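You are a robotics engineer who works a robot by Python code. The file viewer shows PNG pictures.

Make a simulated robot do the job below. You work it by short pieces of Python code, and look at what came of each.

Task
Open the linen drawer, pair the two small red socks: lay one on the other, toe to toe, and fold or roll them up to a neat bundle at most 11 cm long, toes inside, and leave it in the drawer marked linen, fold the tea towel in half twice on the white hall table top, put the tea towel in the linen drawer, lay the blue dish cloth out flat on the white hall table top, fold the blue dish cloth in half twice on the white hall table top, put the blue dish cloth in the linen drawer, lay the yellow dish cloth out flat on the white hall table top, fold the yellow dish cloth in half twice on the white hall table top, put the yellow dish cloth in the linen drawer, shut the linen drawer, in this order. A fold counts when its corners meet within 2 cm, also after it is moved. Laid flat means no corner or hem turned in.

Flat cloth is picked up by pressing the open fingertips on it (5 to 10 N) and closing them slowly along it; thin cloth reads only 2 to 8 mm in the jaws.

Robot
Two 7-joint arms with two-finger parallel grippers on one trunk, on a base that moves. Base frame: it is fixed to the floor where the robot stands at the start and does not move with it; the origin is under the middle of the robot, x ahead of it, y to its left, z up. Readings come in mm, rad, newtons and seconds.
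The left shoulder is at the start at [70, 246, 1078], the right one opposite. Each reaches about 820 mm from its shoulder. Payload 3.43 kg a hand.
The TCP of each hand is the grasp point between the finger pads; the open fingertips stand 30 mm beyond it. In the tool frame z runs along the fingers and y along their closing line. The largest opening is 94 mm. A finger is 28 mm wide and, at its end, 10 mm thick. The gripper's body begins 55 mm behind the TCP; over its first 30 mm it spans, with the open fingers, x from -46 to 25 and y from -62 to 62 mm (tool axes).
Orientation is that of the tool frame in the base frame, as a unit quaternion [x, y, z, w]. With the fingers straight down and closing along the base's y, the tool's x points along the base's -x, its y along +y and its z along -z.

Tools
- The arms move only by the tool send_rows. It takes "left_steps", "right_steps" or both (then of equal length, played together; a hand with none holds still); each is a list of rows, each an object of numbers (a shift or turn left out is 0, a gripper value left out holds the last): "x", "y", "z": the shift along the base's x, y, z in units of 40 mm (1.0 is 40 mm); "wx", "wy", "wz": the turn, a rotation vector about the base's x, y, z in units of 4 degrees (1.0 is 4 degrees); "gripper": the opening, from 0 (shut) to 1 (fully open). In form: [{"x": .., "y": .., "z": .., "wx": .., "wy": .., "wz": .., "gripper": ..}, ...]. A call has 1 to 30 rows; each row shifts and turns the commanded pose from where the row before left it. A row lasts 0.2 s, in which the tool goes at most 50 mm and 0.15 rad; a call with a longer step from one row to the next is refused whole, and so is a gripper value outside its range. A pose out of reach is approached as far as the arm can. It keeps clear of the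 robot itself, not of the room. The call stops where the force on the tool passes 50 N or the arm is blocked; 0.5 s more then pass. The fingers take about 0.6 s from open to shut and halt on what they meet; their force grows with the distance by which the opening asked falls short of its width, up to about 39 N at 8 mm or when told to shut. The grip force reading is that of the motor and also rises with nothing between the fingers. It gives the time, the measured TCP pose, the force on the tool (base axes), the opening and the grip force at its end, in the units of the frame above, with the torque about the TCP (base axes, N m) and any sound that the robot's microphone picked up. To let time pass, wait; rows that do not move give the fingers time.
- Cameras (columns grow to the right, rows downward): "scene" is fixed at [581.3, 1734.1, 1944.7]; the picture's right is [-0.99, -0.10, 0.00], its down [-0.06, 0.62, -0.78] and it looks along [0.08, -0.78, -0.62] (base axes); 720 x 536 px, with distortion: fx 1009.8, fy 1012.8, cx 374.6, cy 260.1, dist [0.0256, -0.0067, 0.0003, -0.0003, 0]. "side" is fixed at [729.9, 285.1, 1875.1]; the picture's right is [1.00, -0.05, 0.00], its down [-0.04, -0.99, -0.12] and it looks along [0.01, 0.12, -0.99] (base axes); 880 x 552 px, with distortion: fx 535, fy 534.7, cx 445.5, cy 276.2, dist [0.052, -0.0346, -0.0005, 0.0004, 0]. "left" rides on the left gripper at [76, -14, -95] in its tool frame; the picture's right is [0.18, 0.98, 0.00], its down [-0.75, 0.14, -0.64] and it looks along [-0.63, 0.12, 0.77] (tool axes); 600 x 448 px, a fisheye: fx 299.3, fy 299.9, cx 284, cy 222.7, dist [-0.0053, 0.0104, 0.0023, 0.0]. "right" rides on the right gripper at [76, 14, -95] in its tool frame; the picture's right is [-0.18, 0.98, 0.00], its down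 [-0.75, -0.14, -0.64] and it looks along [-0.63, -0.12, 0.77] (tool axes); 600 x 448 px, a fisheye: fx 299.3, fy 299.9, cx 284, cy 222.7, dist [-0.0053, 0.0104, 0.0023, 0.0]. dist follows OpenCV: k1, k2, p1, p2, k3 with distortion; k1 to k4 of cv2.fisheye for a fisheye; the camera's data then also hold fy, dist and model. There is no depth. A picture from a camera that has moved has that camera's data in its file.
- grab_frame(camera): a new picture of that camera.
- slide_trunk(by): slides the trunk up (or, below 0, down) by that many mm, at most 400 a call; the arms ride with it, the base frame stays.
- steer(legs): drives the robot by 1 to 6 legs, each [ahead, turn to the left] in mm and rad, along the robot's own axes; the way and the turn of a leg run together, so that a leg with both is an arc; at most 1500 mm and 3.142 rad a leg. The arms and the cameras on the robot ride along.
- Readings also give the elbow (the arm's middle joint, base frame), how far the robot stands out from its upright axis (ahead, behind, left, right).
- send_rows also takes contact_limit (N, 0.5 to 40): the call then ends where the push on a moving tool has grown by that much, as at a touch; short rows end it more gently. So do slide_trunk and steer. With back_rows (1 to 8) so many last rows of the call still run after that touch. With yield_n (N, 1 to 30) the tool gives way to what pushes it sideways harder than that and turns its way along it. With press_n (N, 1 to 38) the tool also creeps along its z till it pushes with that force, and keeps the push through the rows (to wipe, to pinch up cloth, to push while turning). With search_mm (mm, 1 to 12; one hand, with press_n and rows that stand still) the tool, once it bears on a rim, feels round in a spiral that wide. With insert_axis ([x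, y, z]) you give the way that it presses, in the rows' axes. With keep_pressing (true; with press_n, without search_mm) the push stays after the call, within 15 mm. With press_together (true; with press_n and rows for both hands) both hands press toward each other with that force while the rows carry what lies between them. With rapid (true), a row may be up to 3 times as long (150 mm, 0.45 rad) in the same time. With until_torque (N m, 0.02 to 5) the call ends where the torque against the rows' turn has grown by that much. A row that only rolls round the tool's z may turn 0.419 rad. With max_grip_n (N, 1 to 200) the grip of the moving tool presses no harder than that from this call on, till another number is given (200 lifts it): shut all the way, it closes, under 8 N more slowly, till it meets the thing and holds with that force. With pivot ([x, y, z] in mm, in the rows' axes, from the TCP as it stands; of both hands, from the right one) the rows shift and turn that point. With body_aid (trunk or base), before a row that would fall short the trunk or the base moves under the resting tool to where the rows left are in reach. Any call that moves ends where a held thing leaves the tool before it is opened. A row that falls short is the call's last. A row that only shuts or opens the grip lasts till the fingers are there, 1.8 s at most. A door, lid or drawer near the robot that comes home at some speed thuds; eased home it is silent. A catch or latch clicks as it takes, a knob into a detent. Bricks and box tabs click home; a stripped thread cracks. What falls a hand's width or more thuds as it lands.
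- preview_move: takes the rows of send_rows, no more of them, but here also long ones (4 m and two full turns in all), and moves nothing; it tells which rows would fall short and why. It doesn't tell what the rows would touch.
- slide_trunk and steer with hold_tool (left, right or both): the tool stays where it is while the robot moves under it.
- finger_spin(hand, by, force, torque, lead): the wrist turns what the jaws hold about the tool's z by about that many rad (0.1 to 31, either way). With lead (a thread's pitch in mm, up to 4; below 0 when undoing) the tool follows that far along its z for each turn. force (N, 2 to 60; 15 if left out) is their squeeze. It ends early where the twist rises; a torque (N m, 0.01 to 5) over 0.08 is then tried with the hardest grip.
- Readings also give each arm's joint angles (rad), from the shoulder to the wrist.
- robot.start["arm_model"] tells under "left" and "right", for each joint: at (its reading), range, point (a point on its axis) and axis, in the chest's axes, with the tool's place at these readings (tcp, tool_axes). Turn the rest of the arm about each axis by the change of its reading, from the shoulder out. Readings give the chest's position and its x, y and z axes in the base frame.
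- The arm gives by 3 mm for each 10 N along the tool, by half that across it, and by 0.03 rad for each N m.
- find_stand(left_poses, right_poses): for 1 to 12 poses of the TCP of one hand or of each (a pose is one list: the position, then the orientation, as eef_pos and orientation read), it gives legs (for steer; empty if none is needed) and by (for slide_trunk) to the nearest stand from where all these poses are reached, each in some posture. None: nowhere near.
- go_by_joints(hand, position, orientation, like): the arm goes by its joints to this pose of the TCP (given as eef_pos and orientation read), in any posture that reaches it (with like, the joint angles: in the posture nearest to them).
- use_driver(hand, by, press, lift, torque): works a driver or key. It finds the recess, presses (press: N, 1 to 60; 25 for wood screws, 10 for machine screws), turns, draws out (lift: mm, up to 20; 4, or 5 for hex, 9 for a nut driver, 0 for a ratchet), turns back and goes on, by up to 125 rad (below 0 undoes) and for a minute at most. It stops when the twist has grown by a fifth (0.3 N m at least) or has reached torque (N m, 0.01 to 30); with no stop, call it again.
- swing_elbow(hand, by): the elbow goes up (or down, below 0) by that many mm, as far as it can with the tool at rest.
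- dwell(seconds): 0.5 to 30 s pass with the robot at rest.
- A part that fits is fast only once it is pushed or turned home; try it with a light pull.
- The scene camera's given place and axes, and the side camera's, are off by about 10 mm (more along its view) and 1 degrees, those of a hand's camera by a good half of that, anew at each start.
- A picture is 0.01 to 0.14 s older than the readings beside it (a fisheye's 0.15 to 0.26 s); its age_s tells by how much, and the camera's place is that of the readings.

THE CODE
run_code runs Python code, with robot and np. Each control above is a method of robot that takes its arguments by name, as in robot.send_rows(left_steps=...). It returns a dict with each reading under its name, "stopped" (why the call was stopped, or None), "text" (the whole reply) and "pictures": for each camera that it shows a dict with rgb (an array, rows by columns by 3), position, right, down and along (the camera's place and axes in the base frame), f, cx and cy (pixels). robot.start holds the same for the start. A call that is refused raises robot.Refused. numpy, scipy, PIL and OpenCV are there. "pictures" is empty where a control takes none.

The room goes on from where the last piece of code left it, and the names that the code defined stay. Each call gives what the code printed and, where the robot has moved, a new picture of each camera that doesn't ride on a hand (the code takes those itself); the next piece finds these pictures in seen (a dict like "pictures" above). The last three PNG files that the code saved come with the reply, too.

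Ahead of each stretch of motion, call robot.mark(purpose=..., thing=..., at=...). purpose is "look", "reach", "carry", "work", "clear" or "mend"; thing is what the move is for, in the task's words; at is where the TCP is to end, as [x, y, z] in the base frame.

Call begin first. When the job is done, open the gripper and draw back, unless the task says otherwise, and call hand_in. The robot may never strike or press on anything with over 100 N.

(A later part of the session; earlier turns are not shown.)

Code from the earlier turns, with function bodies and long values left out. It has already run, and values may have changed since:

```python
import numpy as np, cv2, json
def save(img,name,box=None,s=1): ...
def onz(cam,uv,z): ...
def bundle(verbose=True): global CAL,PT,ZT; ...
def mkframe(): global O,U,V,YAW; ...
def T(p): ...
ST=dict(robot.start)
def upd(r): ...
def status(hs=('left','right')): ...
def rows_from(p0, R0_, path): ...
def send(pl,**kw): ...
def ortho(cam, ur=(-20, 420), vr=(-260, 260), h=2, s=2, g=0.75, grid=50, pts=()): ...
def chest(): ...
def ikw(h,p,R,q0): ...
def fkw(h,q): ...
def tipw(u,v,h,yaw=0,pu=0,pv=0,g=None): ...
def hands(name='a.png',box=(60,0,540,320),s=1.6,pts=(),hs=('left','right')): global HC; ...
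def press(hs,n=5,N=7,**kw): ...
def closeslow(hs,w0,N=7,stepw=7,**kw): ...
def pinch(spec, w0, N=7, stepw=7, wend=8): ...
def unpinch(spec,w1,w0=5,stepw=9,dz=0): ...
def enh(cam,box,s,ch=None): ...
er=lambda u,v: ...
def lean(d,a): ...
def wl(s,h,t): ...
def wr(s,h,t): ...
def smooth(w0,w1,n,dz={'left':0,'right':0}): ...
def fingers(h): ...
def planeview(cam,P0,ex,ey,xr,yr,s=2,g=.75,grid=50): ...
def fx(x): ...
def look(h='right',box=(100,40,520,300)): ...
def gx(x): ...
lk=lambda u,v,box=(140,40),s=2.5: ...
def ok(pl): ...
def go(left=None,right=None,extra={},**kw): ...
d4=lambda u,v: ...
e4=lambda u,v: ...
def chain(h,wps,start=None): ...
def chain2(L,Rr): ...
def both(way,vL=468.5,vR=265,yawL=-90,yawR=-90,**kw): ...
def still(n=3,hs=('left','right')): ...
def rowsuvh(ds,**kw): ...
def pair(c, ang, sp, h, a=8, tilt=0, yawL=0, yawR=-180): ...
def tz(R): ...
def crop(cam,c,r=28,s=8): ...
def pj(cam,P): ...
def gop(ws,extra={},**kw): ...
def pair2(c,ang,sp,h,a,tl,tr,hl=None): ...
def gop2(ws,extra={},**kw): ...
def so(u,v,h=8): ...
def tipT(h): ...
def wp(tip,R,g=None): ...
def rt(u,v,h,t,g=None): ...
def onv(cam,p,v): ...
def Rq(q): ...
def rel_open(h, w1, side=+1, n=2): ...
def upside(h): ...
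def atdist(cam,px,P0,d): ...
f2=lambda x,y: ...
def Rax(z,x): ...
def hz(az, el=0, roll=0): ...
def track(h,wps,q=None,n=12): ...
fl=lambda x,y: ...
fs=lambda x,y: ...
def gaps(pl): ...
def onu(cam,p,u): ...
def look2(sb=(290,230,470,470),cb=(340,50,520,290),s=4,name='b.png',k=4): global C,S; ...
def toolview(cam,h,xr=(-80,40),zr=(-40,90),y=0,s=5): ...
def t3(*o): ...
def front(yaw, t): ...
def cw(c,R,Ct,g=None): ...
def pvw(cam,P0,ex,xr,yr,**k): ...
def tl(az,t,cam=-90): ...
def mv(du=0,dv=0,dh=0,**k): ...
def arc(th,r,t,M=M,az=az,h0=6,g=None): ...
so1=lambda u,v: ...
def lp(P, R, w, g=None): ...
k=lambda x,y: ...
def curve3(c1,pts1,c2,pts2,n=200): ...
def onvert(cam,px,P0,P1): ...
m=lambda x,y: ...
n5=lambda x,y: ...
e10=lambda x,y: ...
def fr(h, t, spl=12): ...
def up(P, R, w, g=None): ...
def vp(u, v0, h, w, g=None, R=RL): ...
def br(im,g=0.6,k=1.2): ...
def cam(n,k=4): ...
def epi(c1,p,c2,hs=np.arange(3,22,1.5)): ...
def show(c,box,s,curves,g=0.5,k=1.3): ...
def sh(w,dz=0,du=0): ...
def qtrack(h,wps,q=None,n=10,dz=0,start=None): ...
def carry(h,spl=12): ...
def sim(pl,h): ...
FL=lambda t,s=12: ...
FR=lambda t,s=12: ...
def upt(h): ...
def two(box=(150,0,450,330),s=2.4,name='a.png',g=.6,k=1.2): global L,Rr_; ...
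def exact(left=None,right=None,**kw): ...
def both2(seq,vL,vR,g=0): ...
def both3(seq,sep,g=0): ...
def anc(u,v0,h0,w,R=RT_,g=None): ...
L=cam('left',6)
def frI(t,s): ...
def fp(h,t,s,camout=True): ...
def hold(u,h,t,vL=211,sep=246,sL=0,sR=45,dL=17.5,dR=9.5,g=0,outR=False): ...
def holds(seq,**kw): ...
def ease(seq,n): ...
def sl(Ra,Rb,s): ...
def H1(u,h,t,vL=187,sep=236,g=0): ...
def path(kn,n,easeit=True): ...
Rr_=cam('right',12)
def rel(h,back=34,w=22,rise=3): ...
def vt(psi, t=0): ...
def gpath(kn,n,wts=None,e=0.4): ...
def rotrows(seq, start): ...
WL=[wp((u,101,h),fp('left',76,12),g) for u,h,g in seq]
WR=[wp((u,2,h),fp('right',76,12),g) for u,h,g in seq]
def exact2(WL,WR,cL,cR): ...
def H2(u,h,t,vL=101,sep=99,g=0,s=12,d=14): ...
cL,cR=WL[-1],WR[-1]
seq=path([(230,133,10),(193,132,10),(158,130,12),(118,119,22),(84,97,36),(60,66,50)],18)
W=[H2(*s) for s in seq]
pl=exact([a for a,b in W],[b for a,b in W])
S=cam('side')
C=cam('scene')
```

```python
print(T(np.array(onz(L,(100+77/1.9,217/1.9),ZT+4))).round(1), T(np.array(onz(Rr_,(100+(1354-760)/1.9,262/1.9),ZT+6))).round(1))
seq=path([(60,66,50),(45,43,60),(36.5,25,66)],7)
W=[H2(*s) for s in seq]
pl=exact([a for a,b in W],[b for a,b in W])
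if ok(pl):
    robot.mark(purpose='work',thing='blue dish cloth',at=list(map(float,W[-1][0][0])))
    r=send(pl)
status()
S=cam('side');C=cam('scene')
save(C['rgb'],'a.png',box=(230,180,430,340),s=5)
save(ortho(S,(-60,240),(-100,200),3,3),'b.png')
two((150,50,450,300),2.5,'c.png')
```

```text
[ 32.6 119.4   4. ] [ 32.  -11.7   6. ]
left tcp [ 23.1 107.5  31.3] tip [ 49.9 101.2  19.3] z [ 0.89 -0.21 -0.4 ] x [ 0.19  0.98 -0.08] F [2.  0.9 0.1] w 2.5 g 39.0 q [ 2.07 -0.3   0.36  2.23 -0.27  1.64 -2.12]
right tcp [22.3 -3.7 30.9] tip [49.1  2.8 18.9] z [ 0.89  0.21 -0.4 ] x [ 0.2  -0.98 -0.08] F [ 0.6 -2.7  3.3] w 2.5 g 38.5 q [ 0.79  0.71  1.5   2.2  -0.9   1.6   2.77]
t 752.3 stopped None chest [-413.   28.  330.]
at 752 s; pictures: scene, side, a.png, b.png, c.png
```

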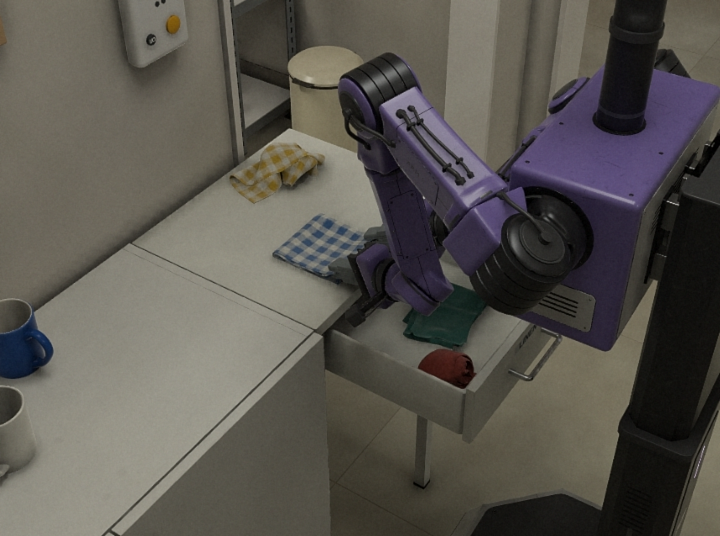

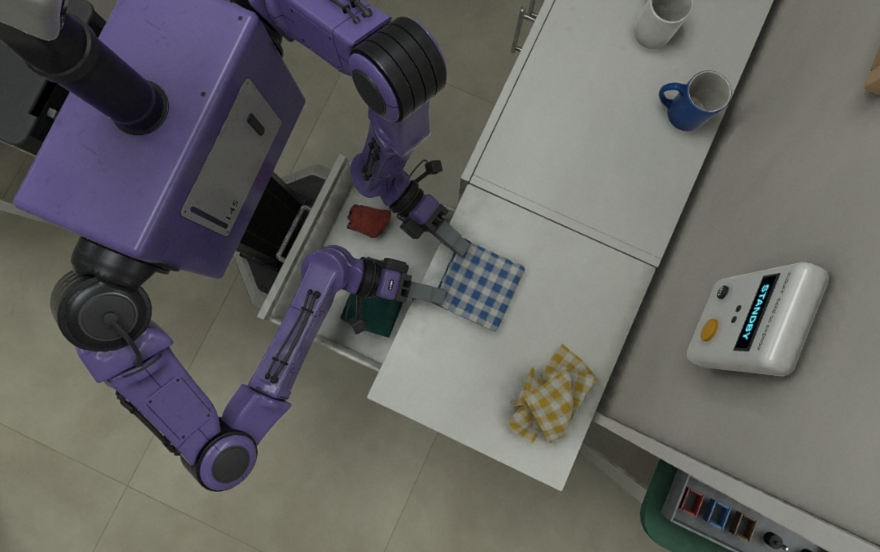

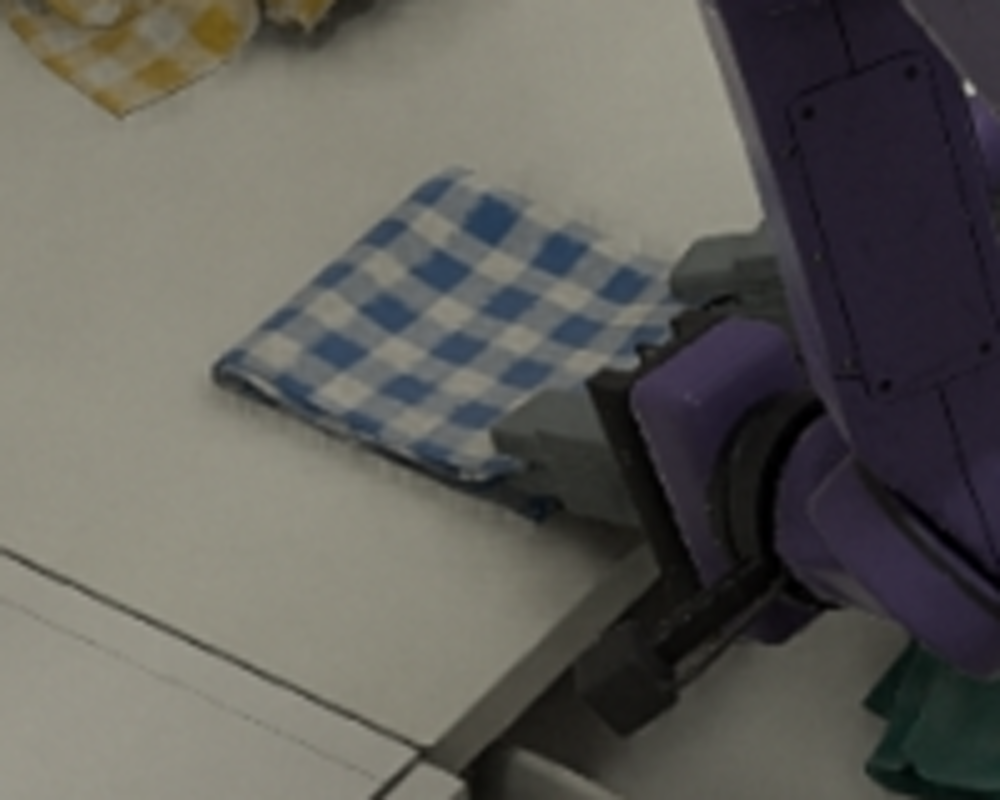

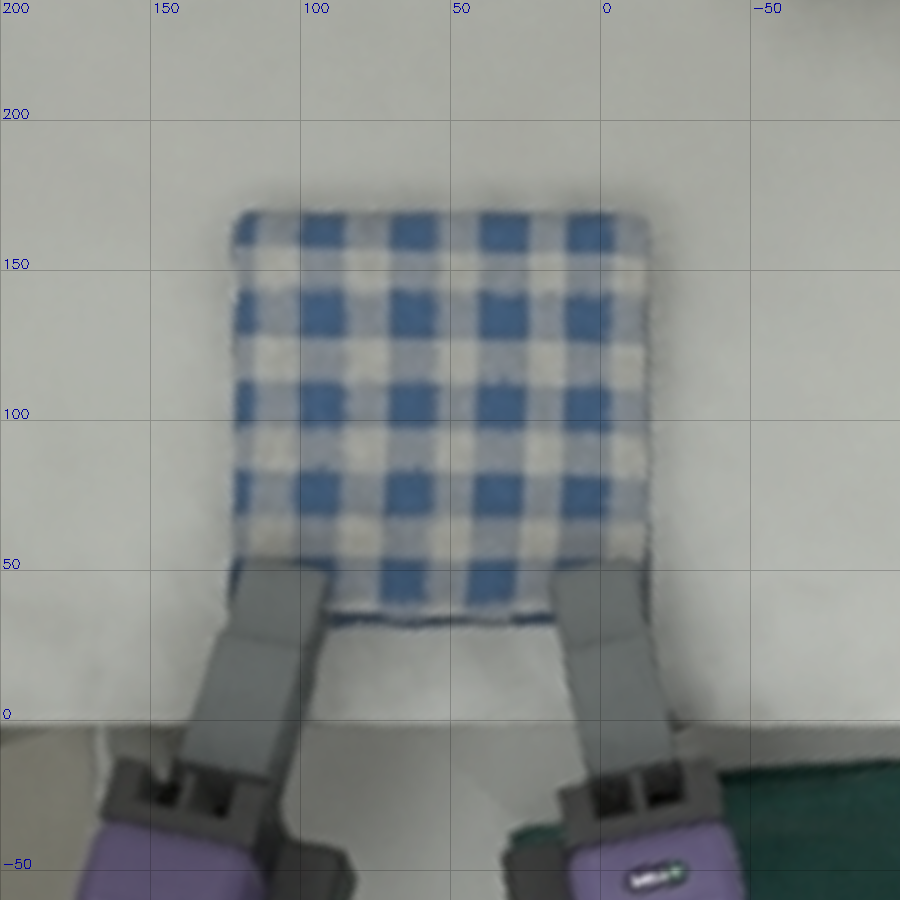

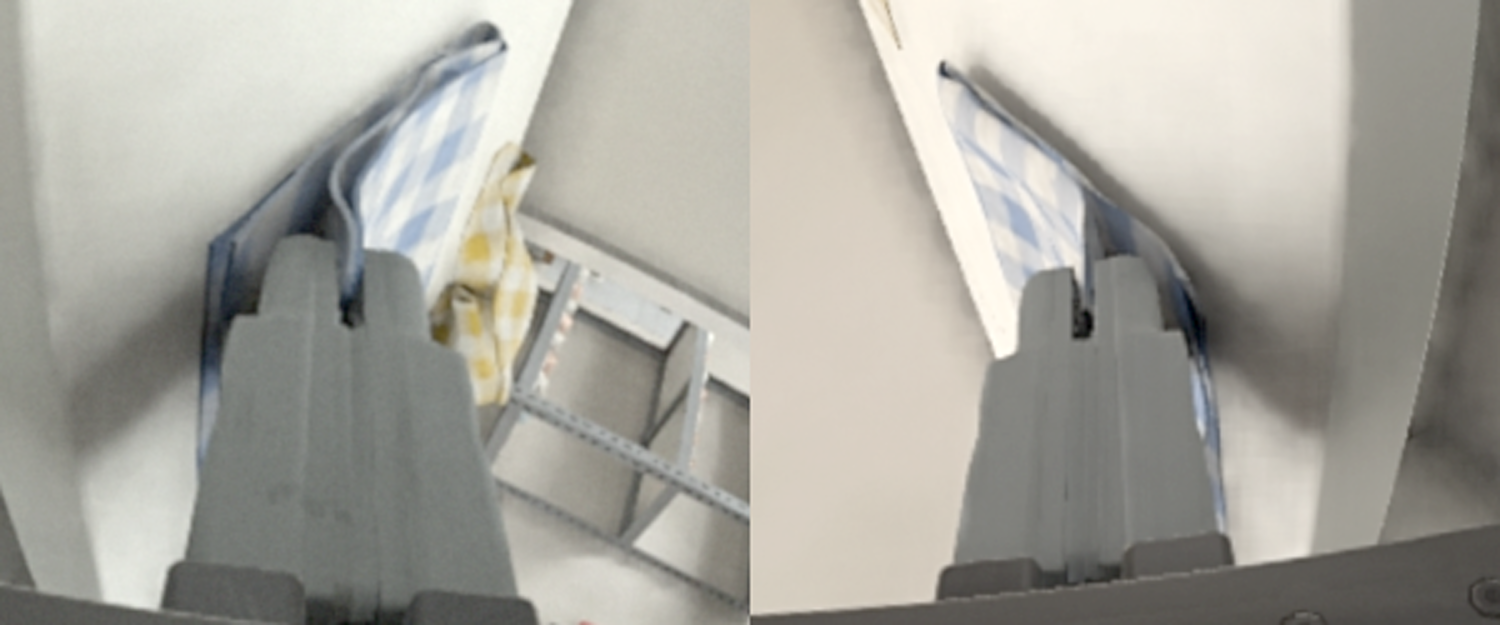

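```python
WL,WR=rel('left',32),rel('right',32)
pl=exact(WL,WR)
if ok(pl):
    robot.mark(purpose='clear',thing='blue dish cloth',at=list(map(float,WL[-1][0])))
    r=send(pl)
status()
S=cam('side');C=cam('scene')
save(C['rgb'],'a.png',box=(230,180,430,340),s=5)
save(ortho(S,(-60,240),(-100,200),3,3),'b.png')
two((150,0,450,300),2.5,'c.png')
```

```text
left tcp [ -5.5 107.7  43.5] tip [ 21.3 101.4  31.6] z [ 0.89 -0.21 -0.4 ] x [ 0.2   0.98 -0.08] F [ 1.8  0.  -0.5] w 22.3 g 0.1 q [ 2.03 -0.15  0.44  2.33 -0.37  1.79 -2.33]
right tcp [-5.7 -3.9 42.7] tip [21.   2.4 30.7] z [ 0.89  0.21 -0.4 ] x [ 0.19 -0.98 -0.08] F [ 0.5 -2.3  3.2] w 22.3 g 0.1 q [ 0.78  0.71  1.47  2.29 -0.97  1.72  2.7 ]
t 754.5 stopped None chest [-413.   28.  330.]
at 755 s; pictures: scene, side, a.png, b.png, c.png
```

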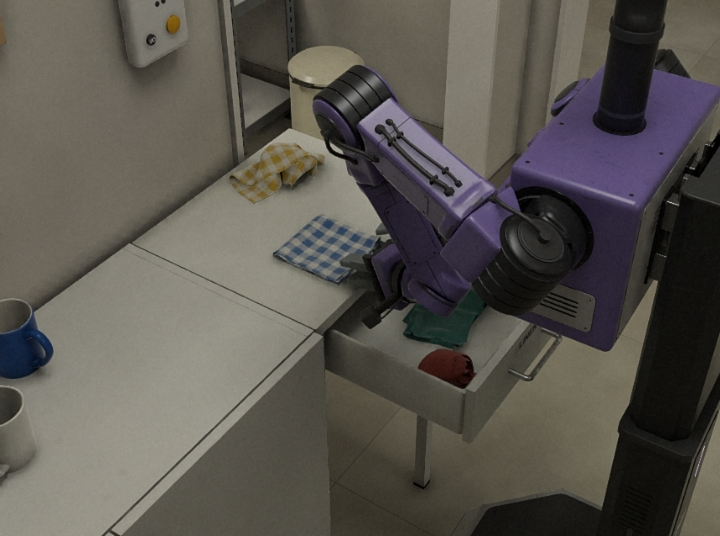

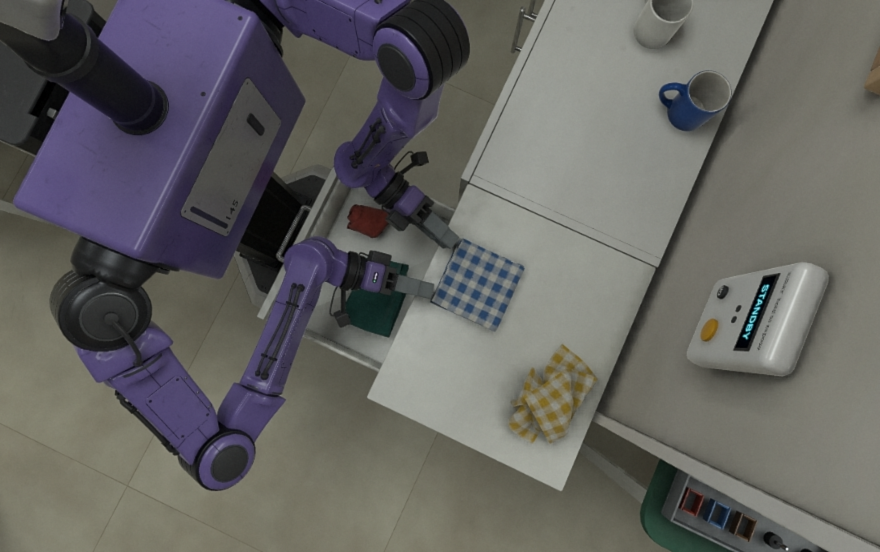

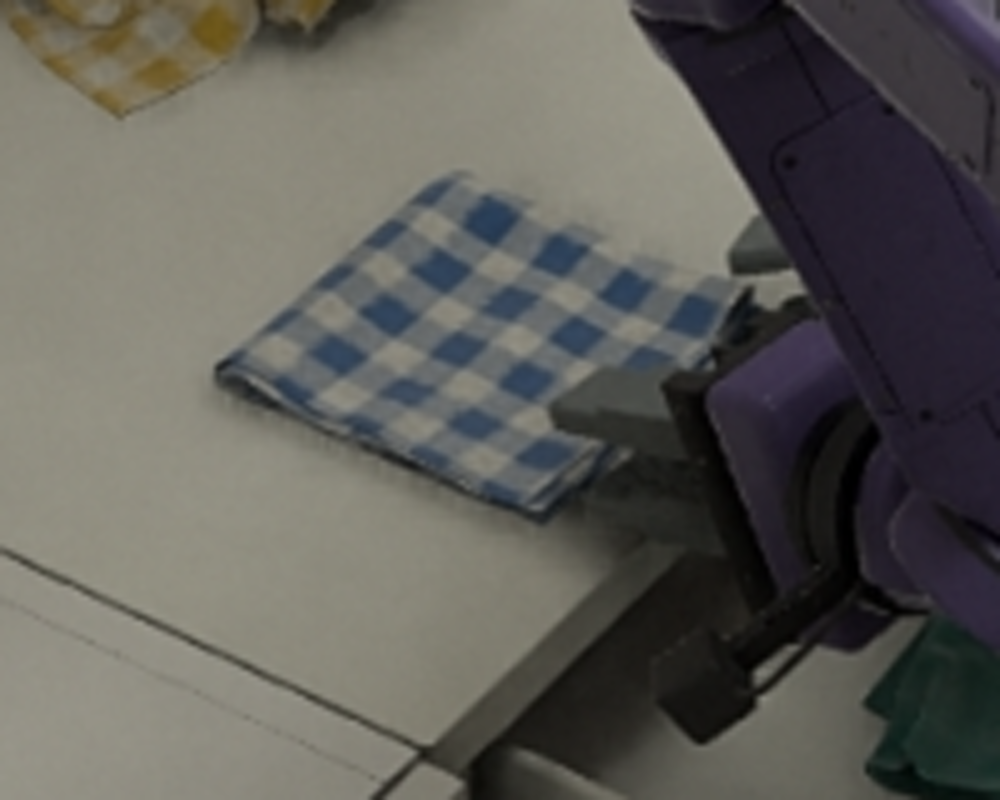

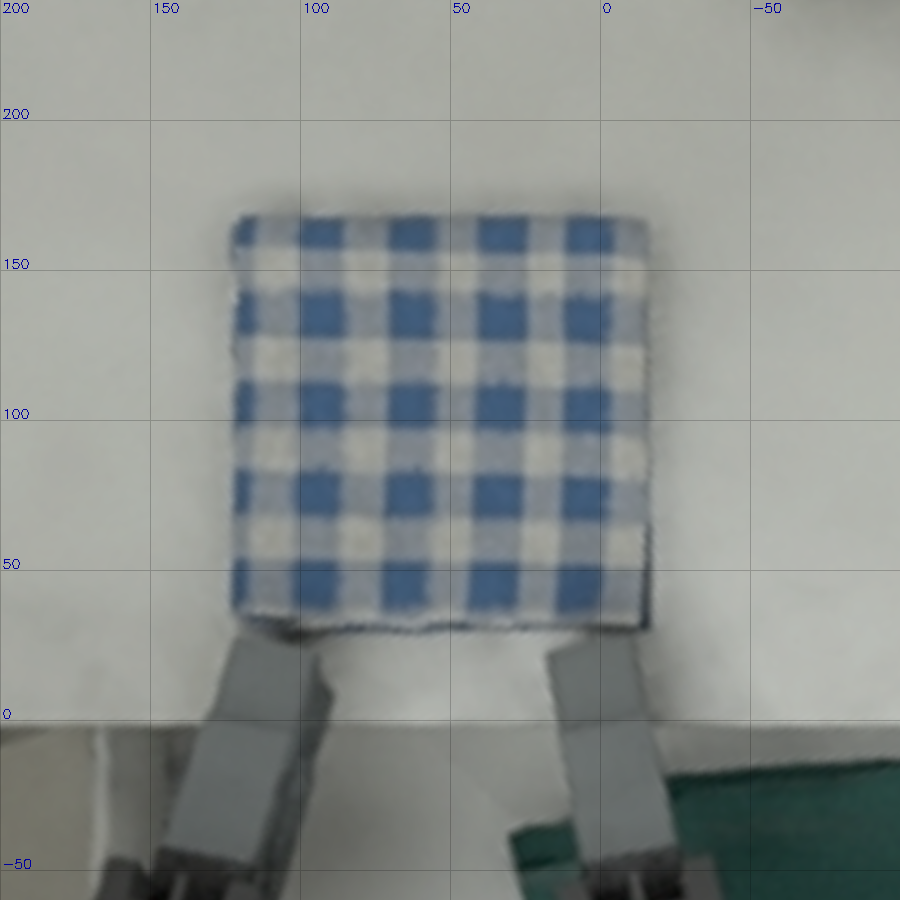

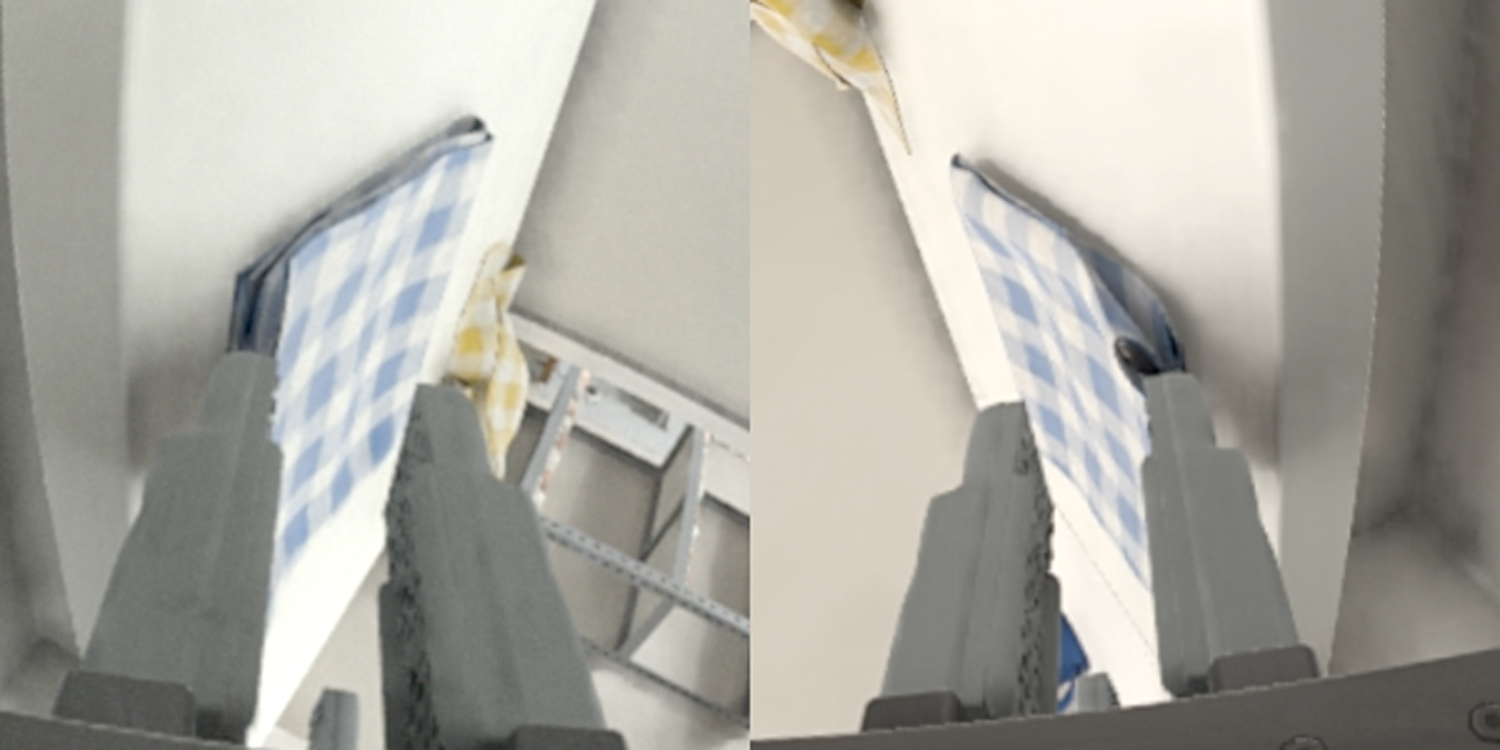

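```python
print([ (j['range']) for j in robot.start['arm_model']['right']['joints']] if 'joints' in robot.start['arm_model']['right'] else robot.start['arm_model']['right'])
lo=upt('left')[1];print(lo,upt('right')[1])
seq=gpath([(17,21.3),(19,33),(40,39),(64,33),(73,22),(73,17.8)],11)
WL=[lp((u,101,h),fp('left',66,12),22) for u,h in seq];WR=[lp((u,3,h),fp('right',66,12),22) for u,h in seq]
pl=exact(WL,WR)
if ok(pl):
    robot.mark(purpose='reach',thing='blue dish cloth',at=list(map(float,WL[-1][0])))
    r=send(pl)
status();print(upt('left')[1],upt('right')[1])
two((150,0,450,300),2.5,'c.png')
```

```text
{'at': [2.17293, 0.01152, 1.46503, 0.9718, 1.28491, 2.30802, -2.98504], 'range': [[-1.15192, 2.96706], [-0.40143, 2.56563], [-2.56563, 2.56563], [0.03491, 2.51327], [-2.86234, 2.86234], [-2.86234, 2.86234], [-3.00197, 3.00197]], 'point': [[69.8, -177.1, 0.1], [69.8, -246.3, 0.1], [141.4, -247.3, 49.3], [310.4, -220.2, 161.7], [385.3, -149.9, 204.0], [503.9, 35.4, 261.5], [503.8, 35.4, 206.5]], 'axis': [[0.0, -1.0, 0.0], [0.5666, 0.0, -0.824], [0.8239, -0.0115, 0.5666], [-0.5624, 0.1056, 0.8201], [0.5217, 0.8148, 0.2529], [-0.1346, 0.8553, -0.5003], [-0.0013, -0.0003, -1.0]], 'slides': [False, False, False, False, False, False, False], 'tcp': [503.7, 35.4, 71.5], 'tool_axes': [[-1.0, 0.0013, 0.0013], [0.0013, 1.0, -0.0003], [-0.0013, -0.0003, -1.0]]}
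[ 16.81 101.44  21.39] [16.48  2.31 20.47]
left tcp [ 51.2 107.   40.2] tip [ 78.  100.9  28.2] z [ 0.89 -0.2  -0.4 ] x [ 0.18  0.98 -0.09] F [1.5 1.3 2.4] w 22.0 g 0.1 q [ 2.02 -0.06  0.43  2.18 -0.33  1.56 -2.31]
right tcp [50.9 -2.8 40.6] tip [77.8  3.5 28.8] z [ 0.9   0.21 -0.39] x [ 0.19 -0.98 -0.08] F [ 0.3 -2.4  3.4] w 22.3 g 0.1 q [ 0.83  0.7   1.55  2.16 -0.81  1.54  2.76]
t 757.2 stopped None chest [-413.   28.  329.]
[ 73.5  100.85  18.13] [73.31  3.46 18.58]
at 757 s; pictures: scene, side, c.png
```

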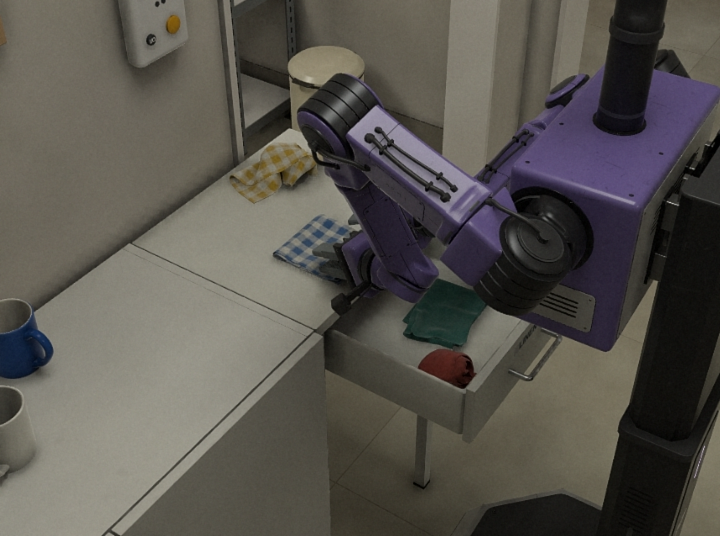

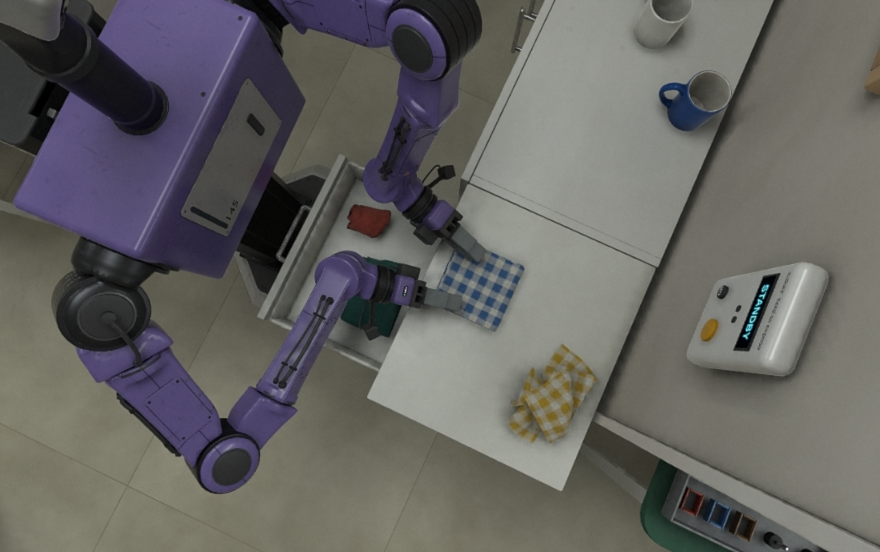

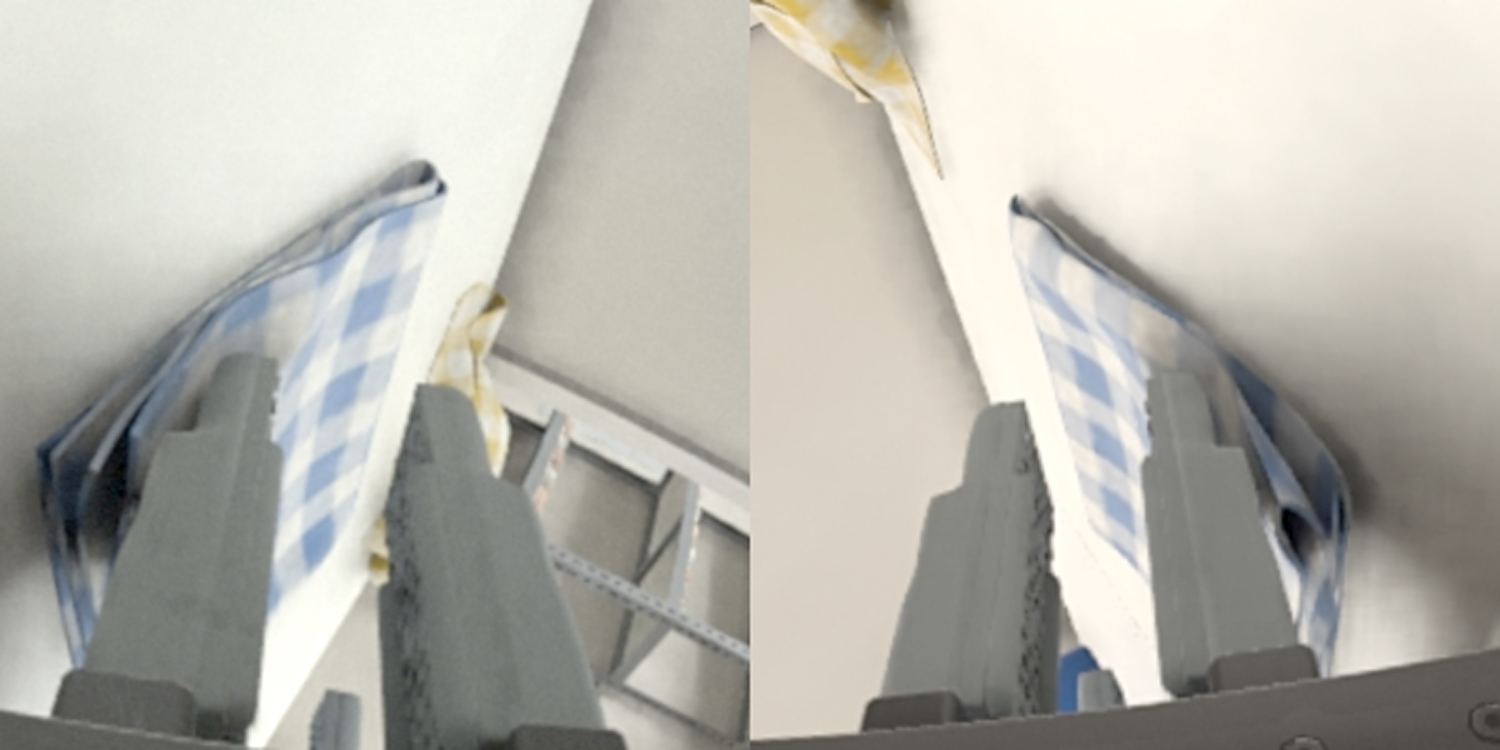

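```python
robot.mark(purpose='carry',thing='blue dish cloth',at=list(map(float,WL[-1][0]-51*U)))
r=upd(robot.send_rows(left_steps=[mv(0,0,-0.5),{}],right_steps=[mv(0,0,-2.0),{}]));status();print(upt('left')[1],upt('right')[1])
fl,fr_=ST['left_wrist_force'][2],ST['right_wrist_force'][2]
if fl>2.5 and fr_>5.5:
    rows=[mv(-d) for d in (3,6,8,9,9,8,5,3)]
    r=upd(robot.send_rows(left_steps=rows,right_steps=rows));status()
S=cam('side')
save(ortho(S,(-60,240),(-100,200),3,3),'b.png')
two((150,0,450,330),2.5,'c.png')
```

```text
left tcp [ 51.  106.9  40. ] tip [ 77.8 100.8  28. ] z [ 0.89 -0.2  -0.4 ] x [ 0.18  0.98 -0.09] F [1.9 1.4 2.7] w 22.0 g 0.0 q [ 2.02 -0.06  0.43  2.18 -0.33  1.56 -2.31]
right tcp [50.9 -2.7 38.6] tip [77.7  3.6 26.8] z [ 0.9   0.21 -0.39] x [ 0.19 -0.98 -0.08] F [ 0.4 -2.8  4. ] w 22.3 g 0.2 q [ 0.82  0.7   1.54  2.15 -0.82  1.54  2.77]
t 757.8 stopped None chest [-413.   28.  329.]
[ 73.32 100.76  17.93] [73.27  3.55 16.58]
at 758 s; pictures: scene, side, b.png, c.png
```

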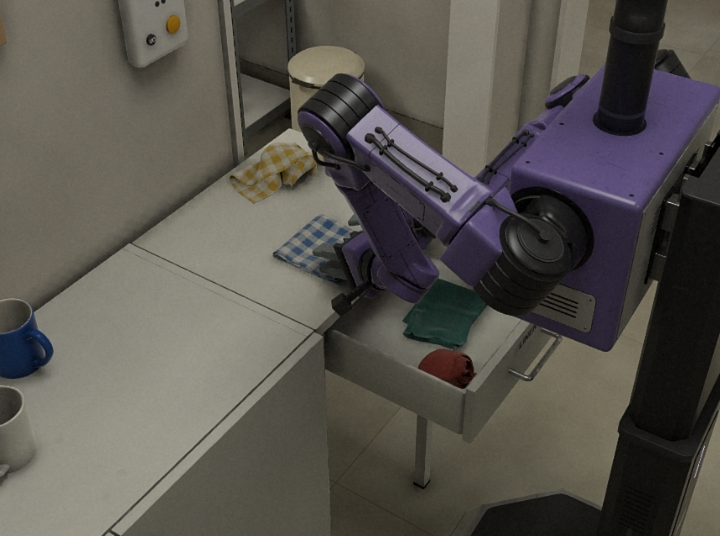

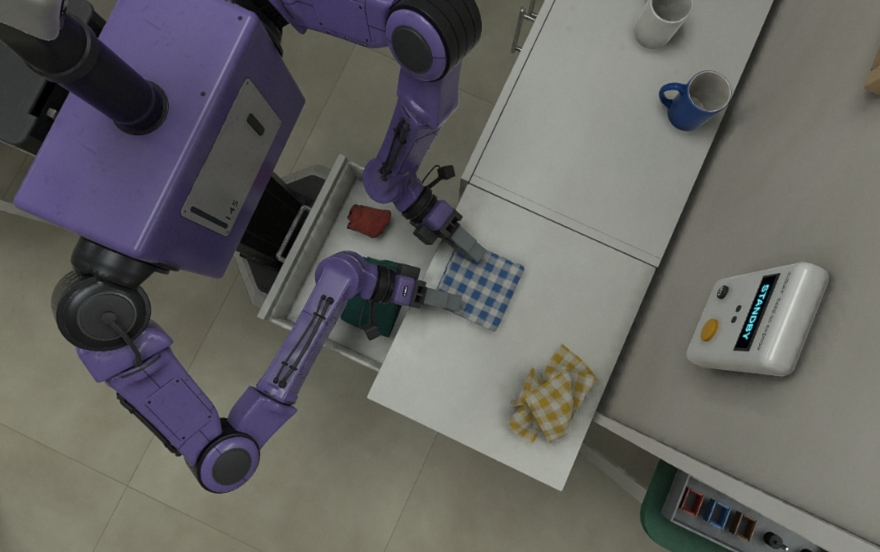

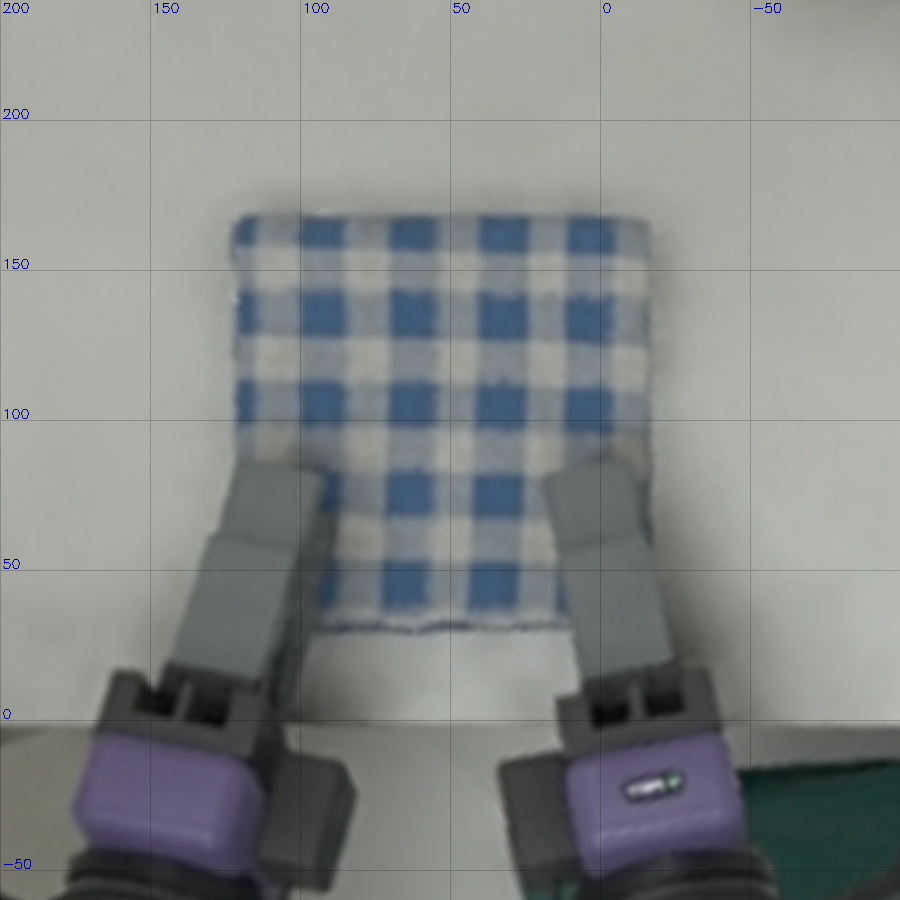

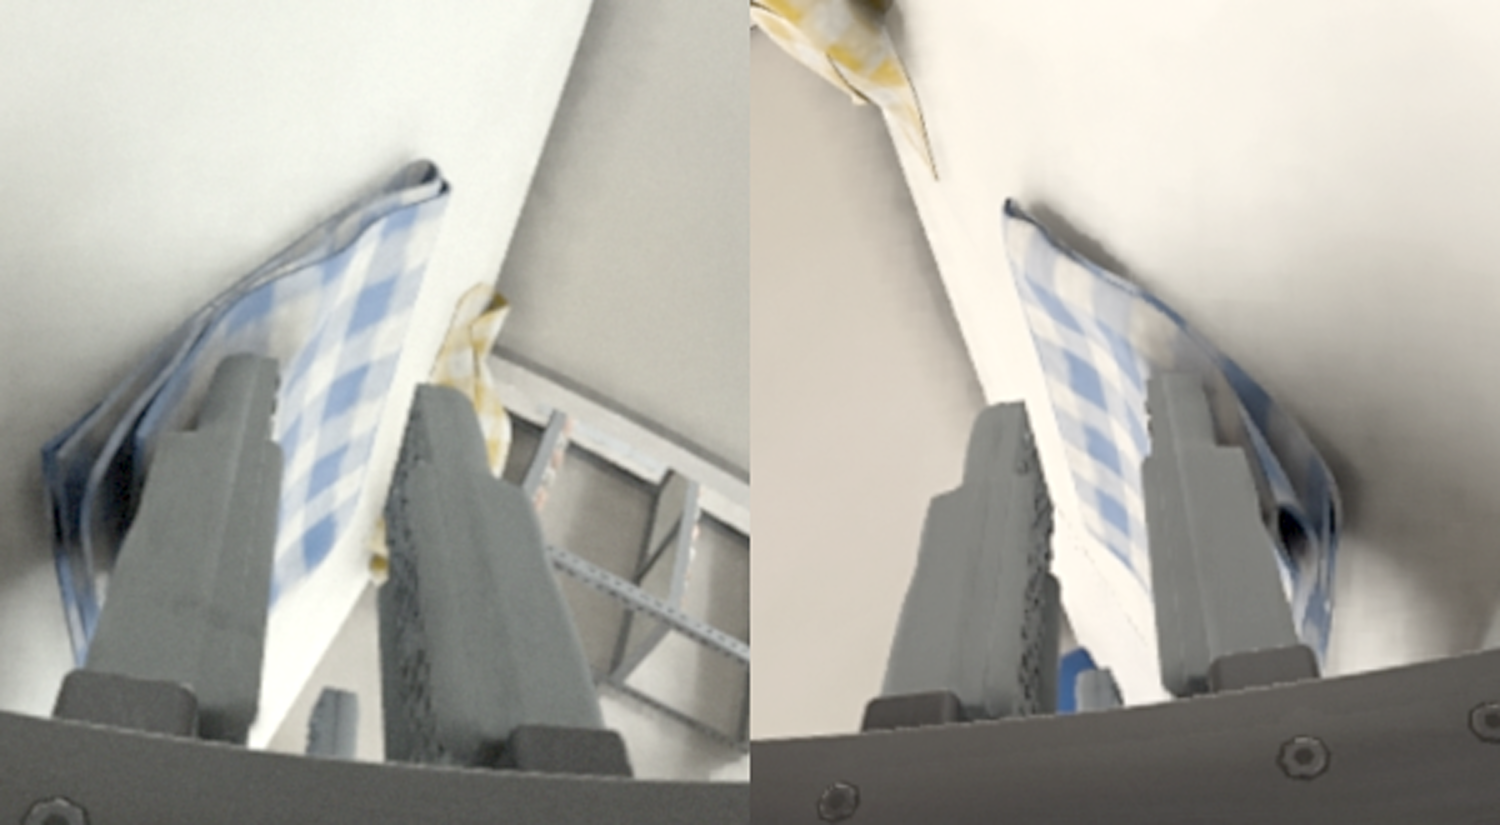

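```python
ds=(3,6,8,9,9,8,5,3)
r=upd(robot.send_rows(left_steps=[mv(0,0,-0.4)]+[mv(-d) for d in ds],right_steps=[mv(0,0,-1.3)]+[mv(-d) for d in ds]));status();print(upt('left')[1],upt('right')[1])
S=cam('side')
save(ortho(S,(-60,240),(-100,200),3,3),'b.png')
two((150,0,450,330),2.5,'c.png')
```

```text
left tcp [ -0.2 106.9  39.7] tip [ 26.6 100.7  27.8] z [ 0.89 -0.21 -0.4 ] x [ 0.19  0.98 -0.09] F [ 3.3 -0.5  2.5] w 22.0 g 0.0 q [ 2.02 -0.14  0.44  2.31 -0.36  1.77 -2.33]
right tcp [-0.  -2.9 37.5] tip [26.9  3.3 25.8] z [ 0.9   0.21 -0.39] x [ 0.19 -0.98 -0.08] F [ 1.2 -2.7  6.2] w 22.0 g 0.0 q [ 0.77  0.71  1.48  2.26 -0.98  1.68  2.72]
t 760.1 stopped None chest [-414.   28.  329.]
[ 22.17 100.65  17.72] [22.5   3.35 15.69]
at 760 s; pictures: scene, side, b.png, c.png
```

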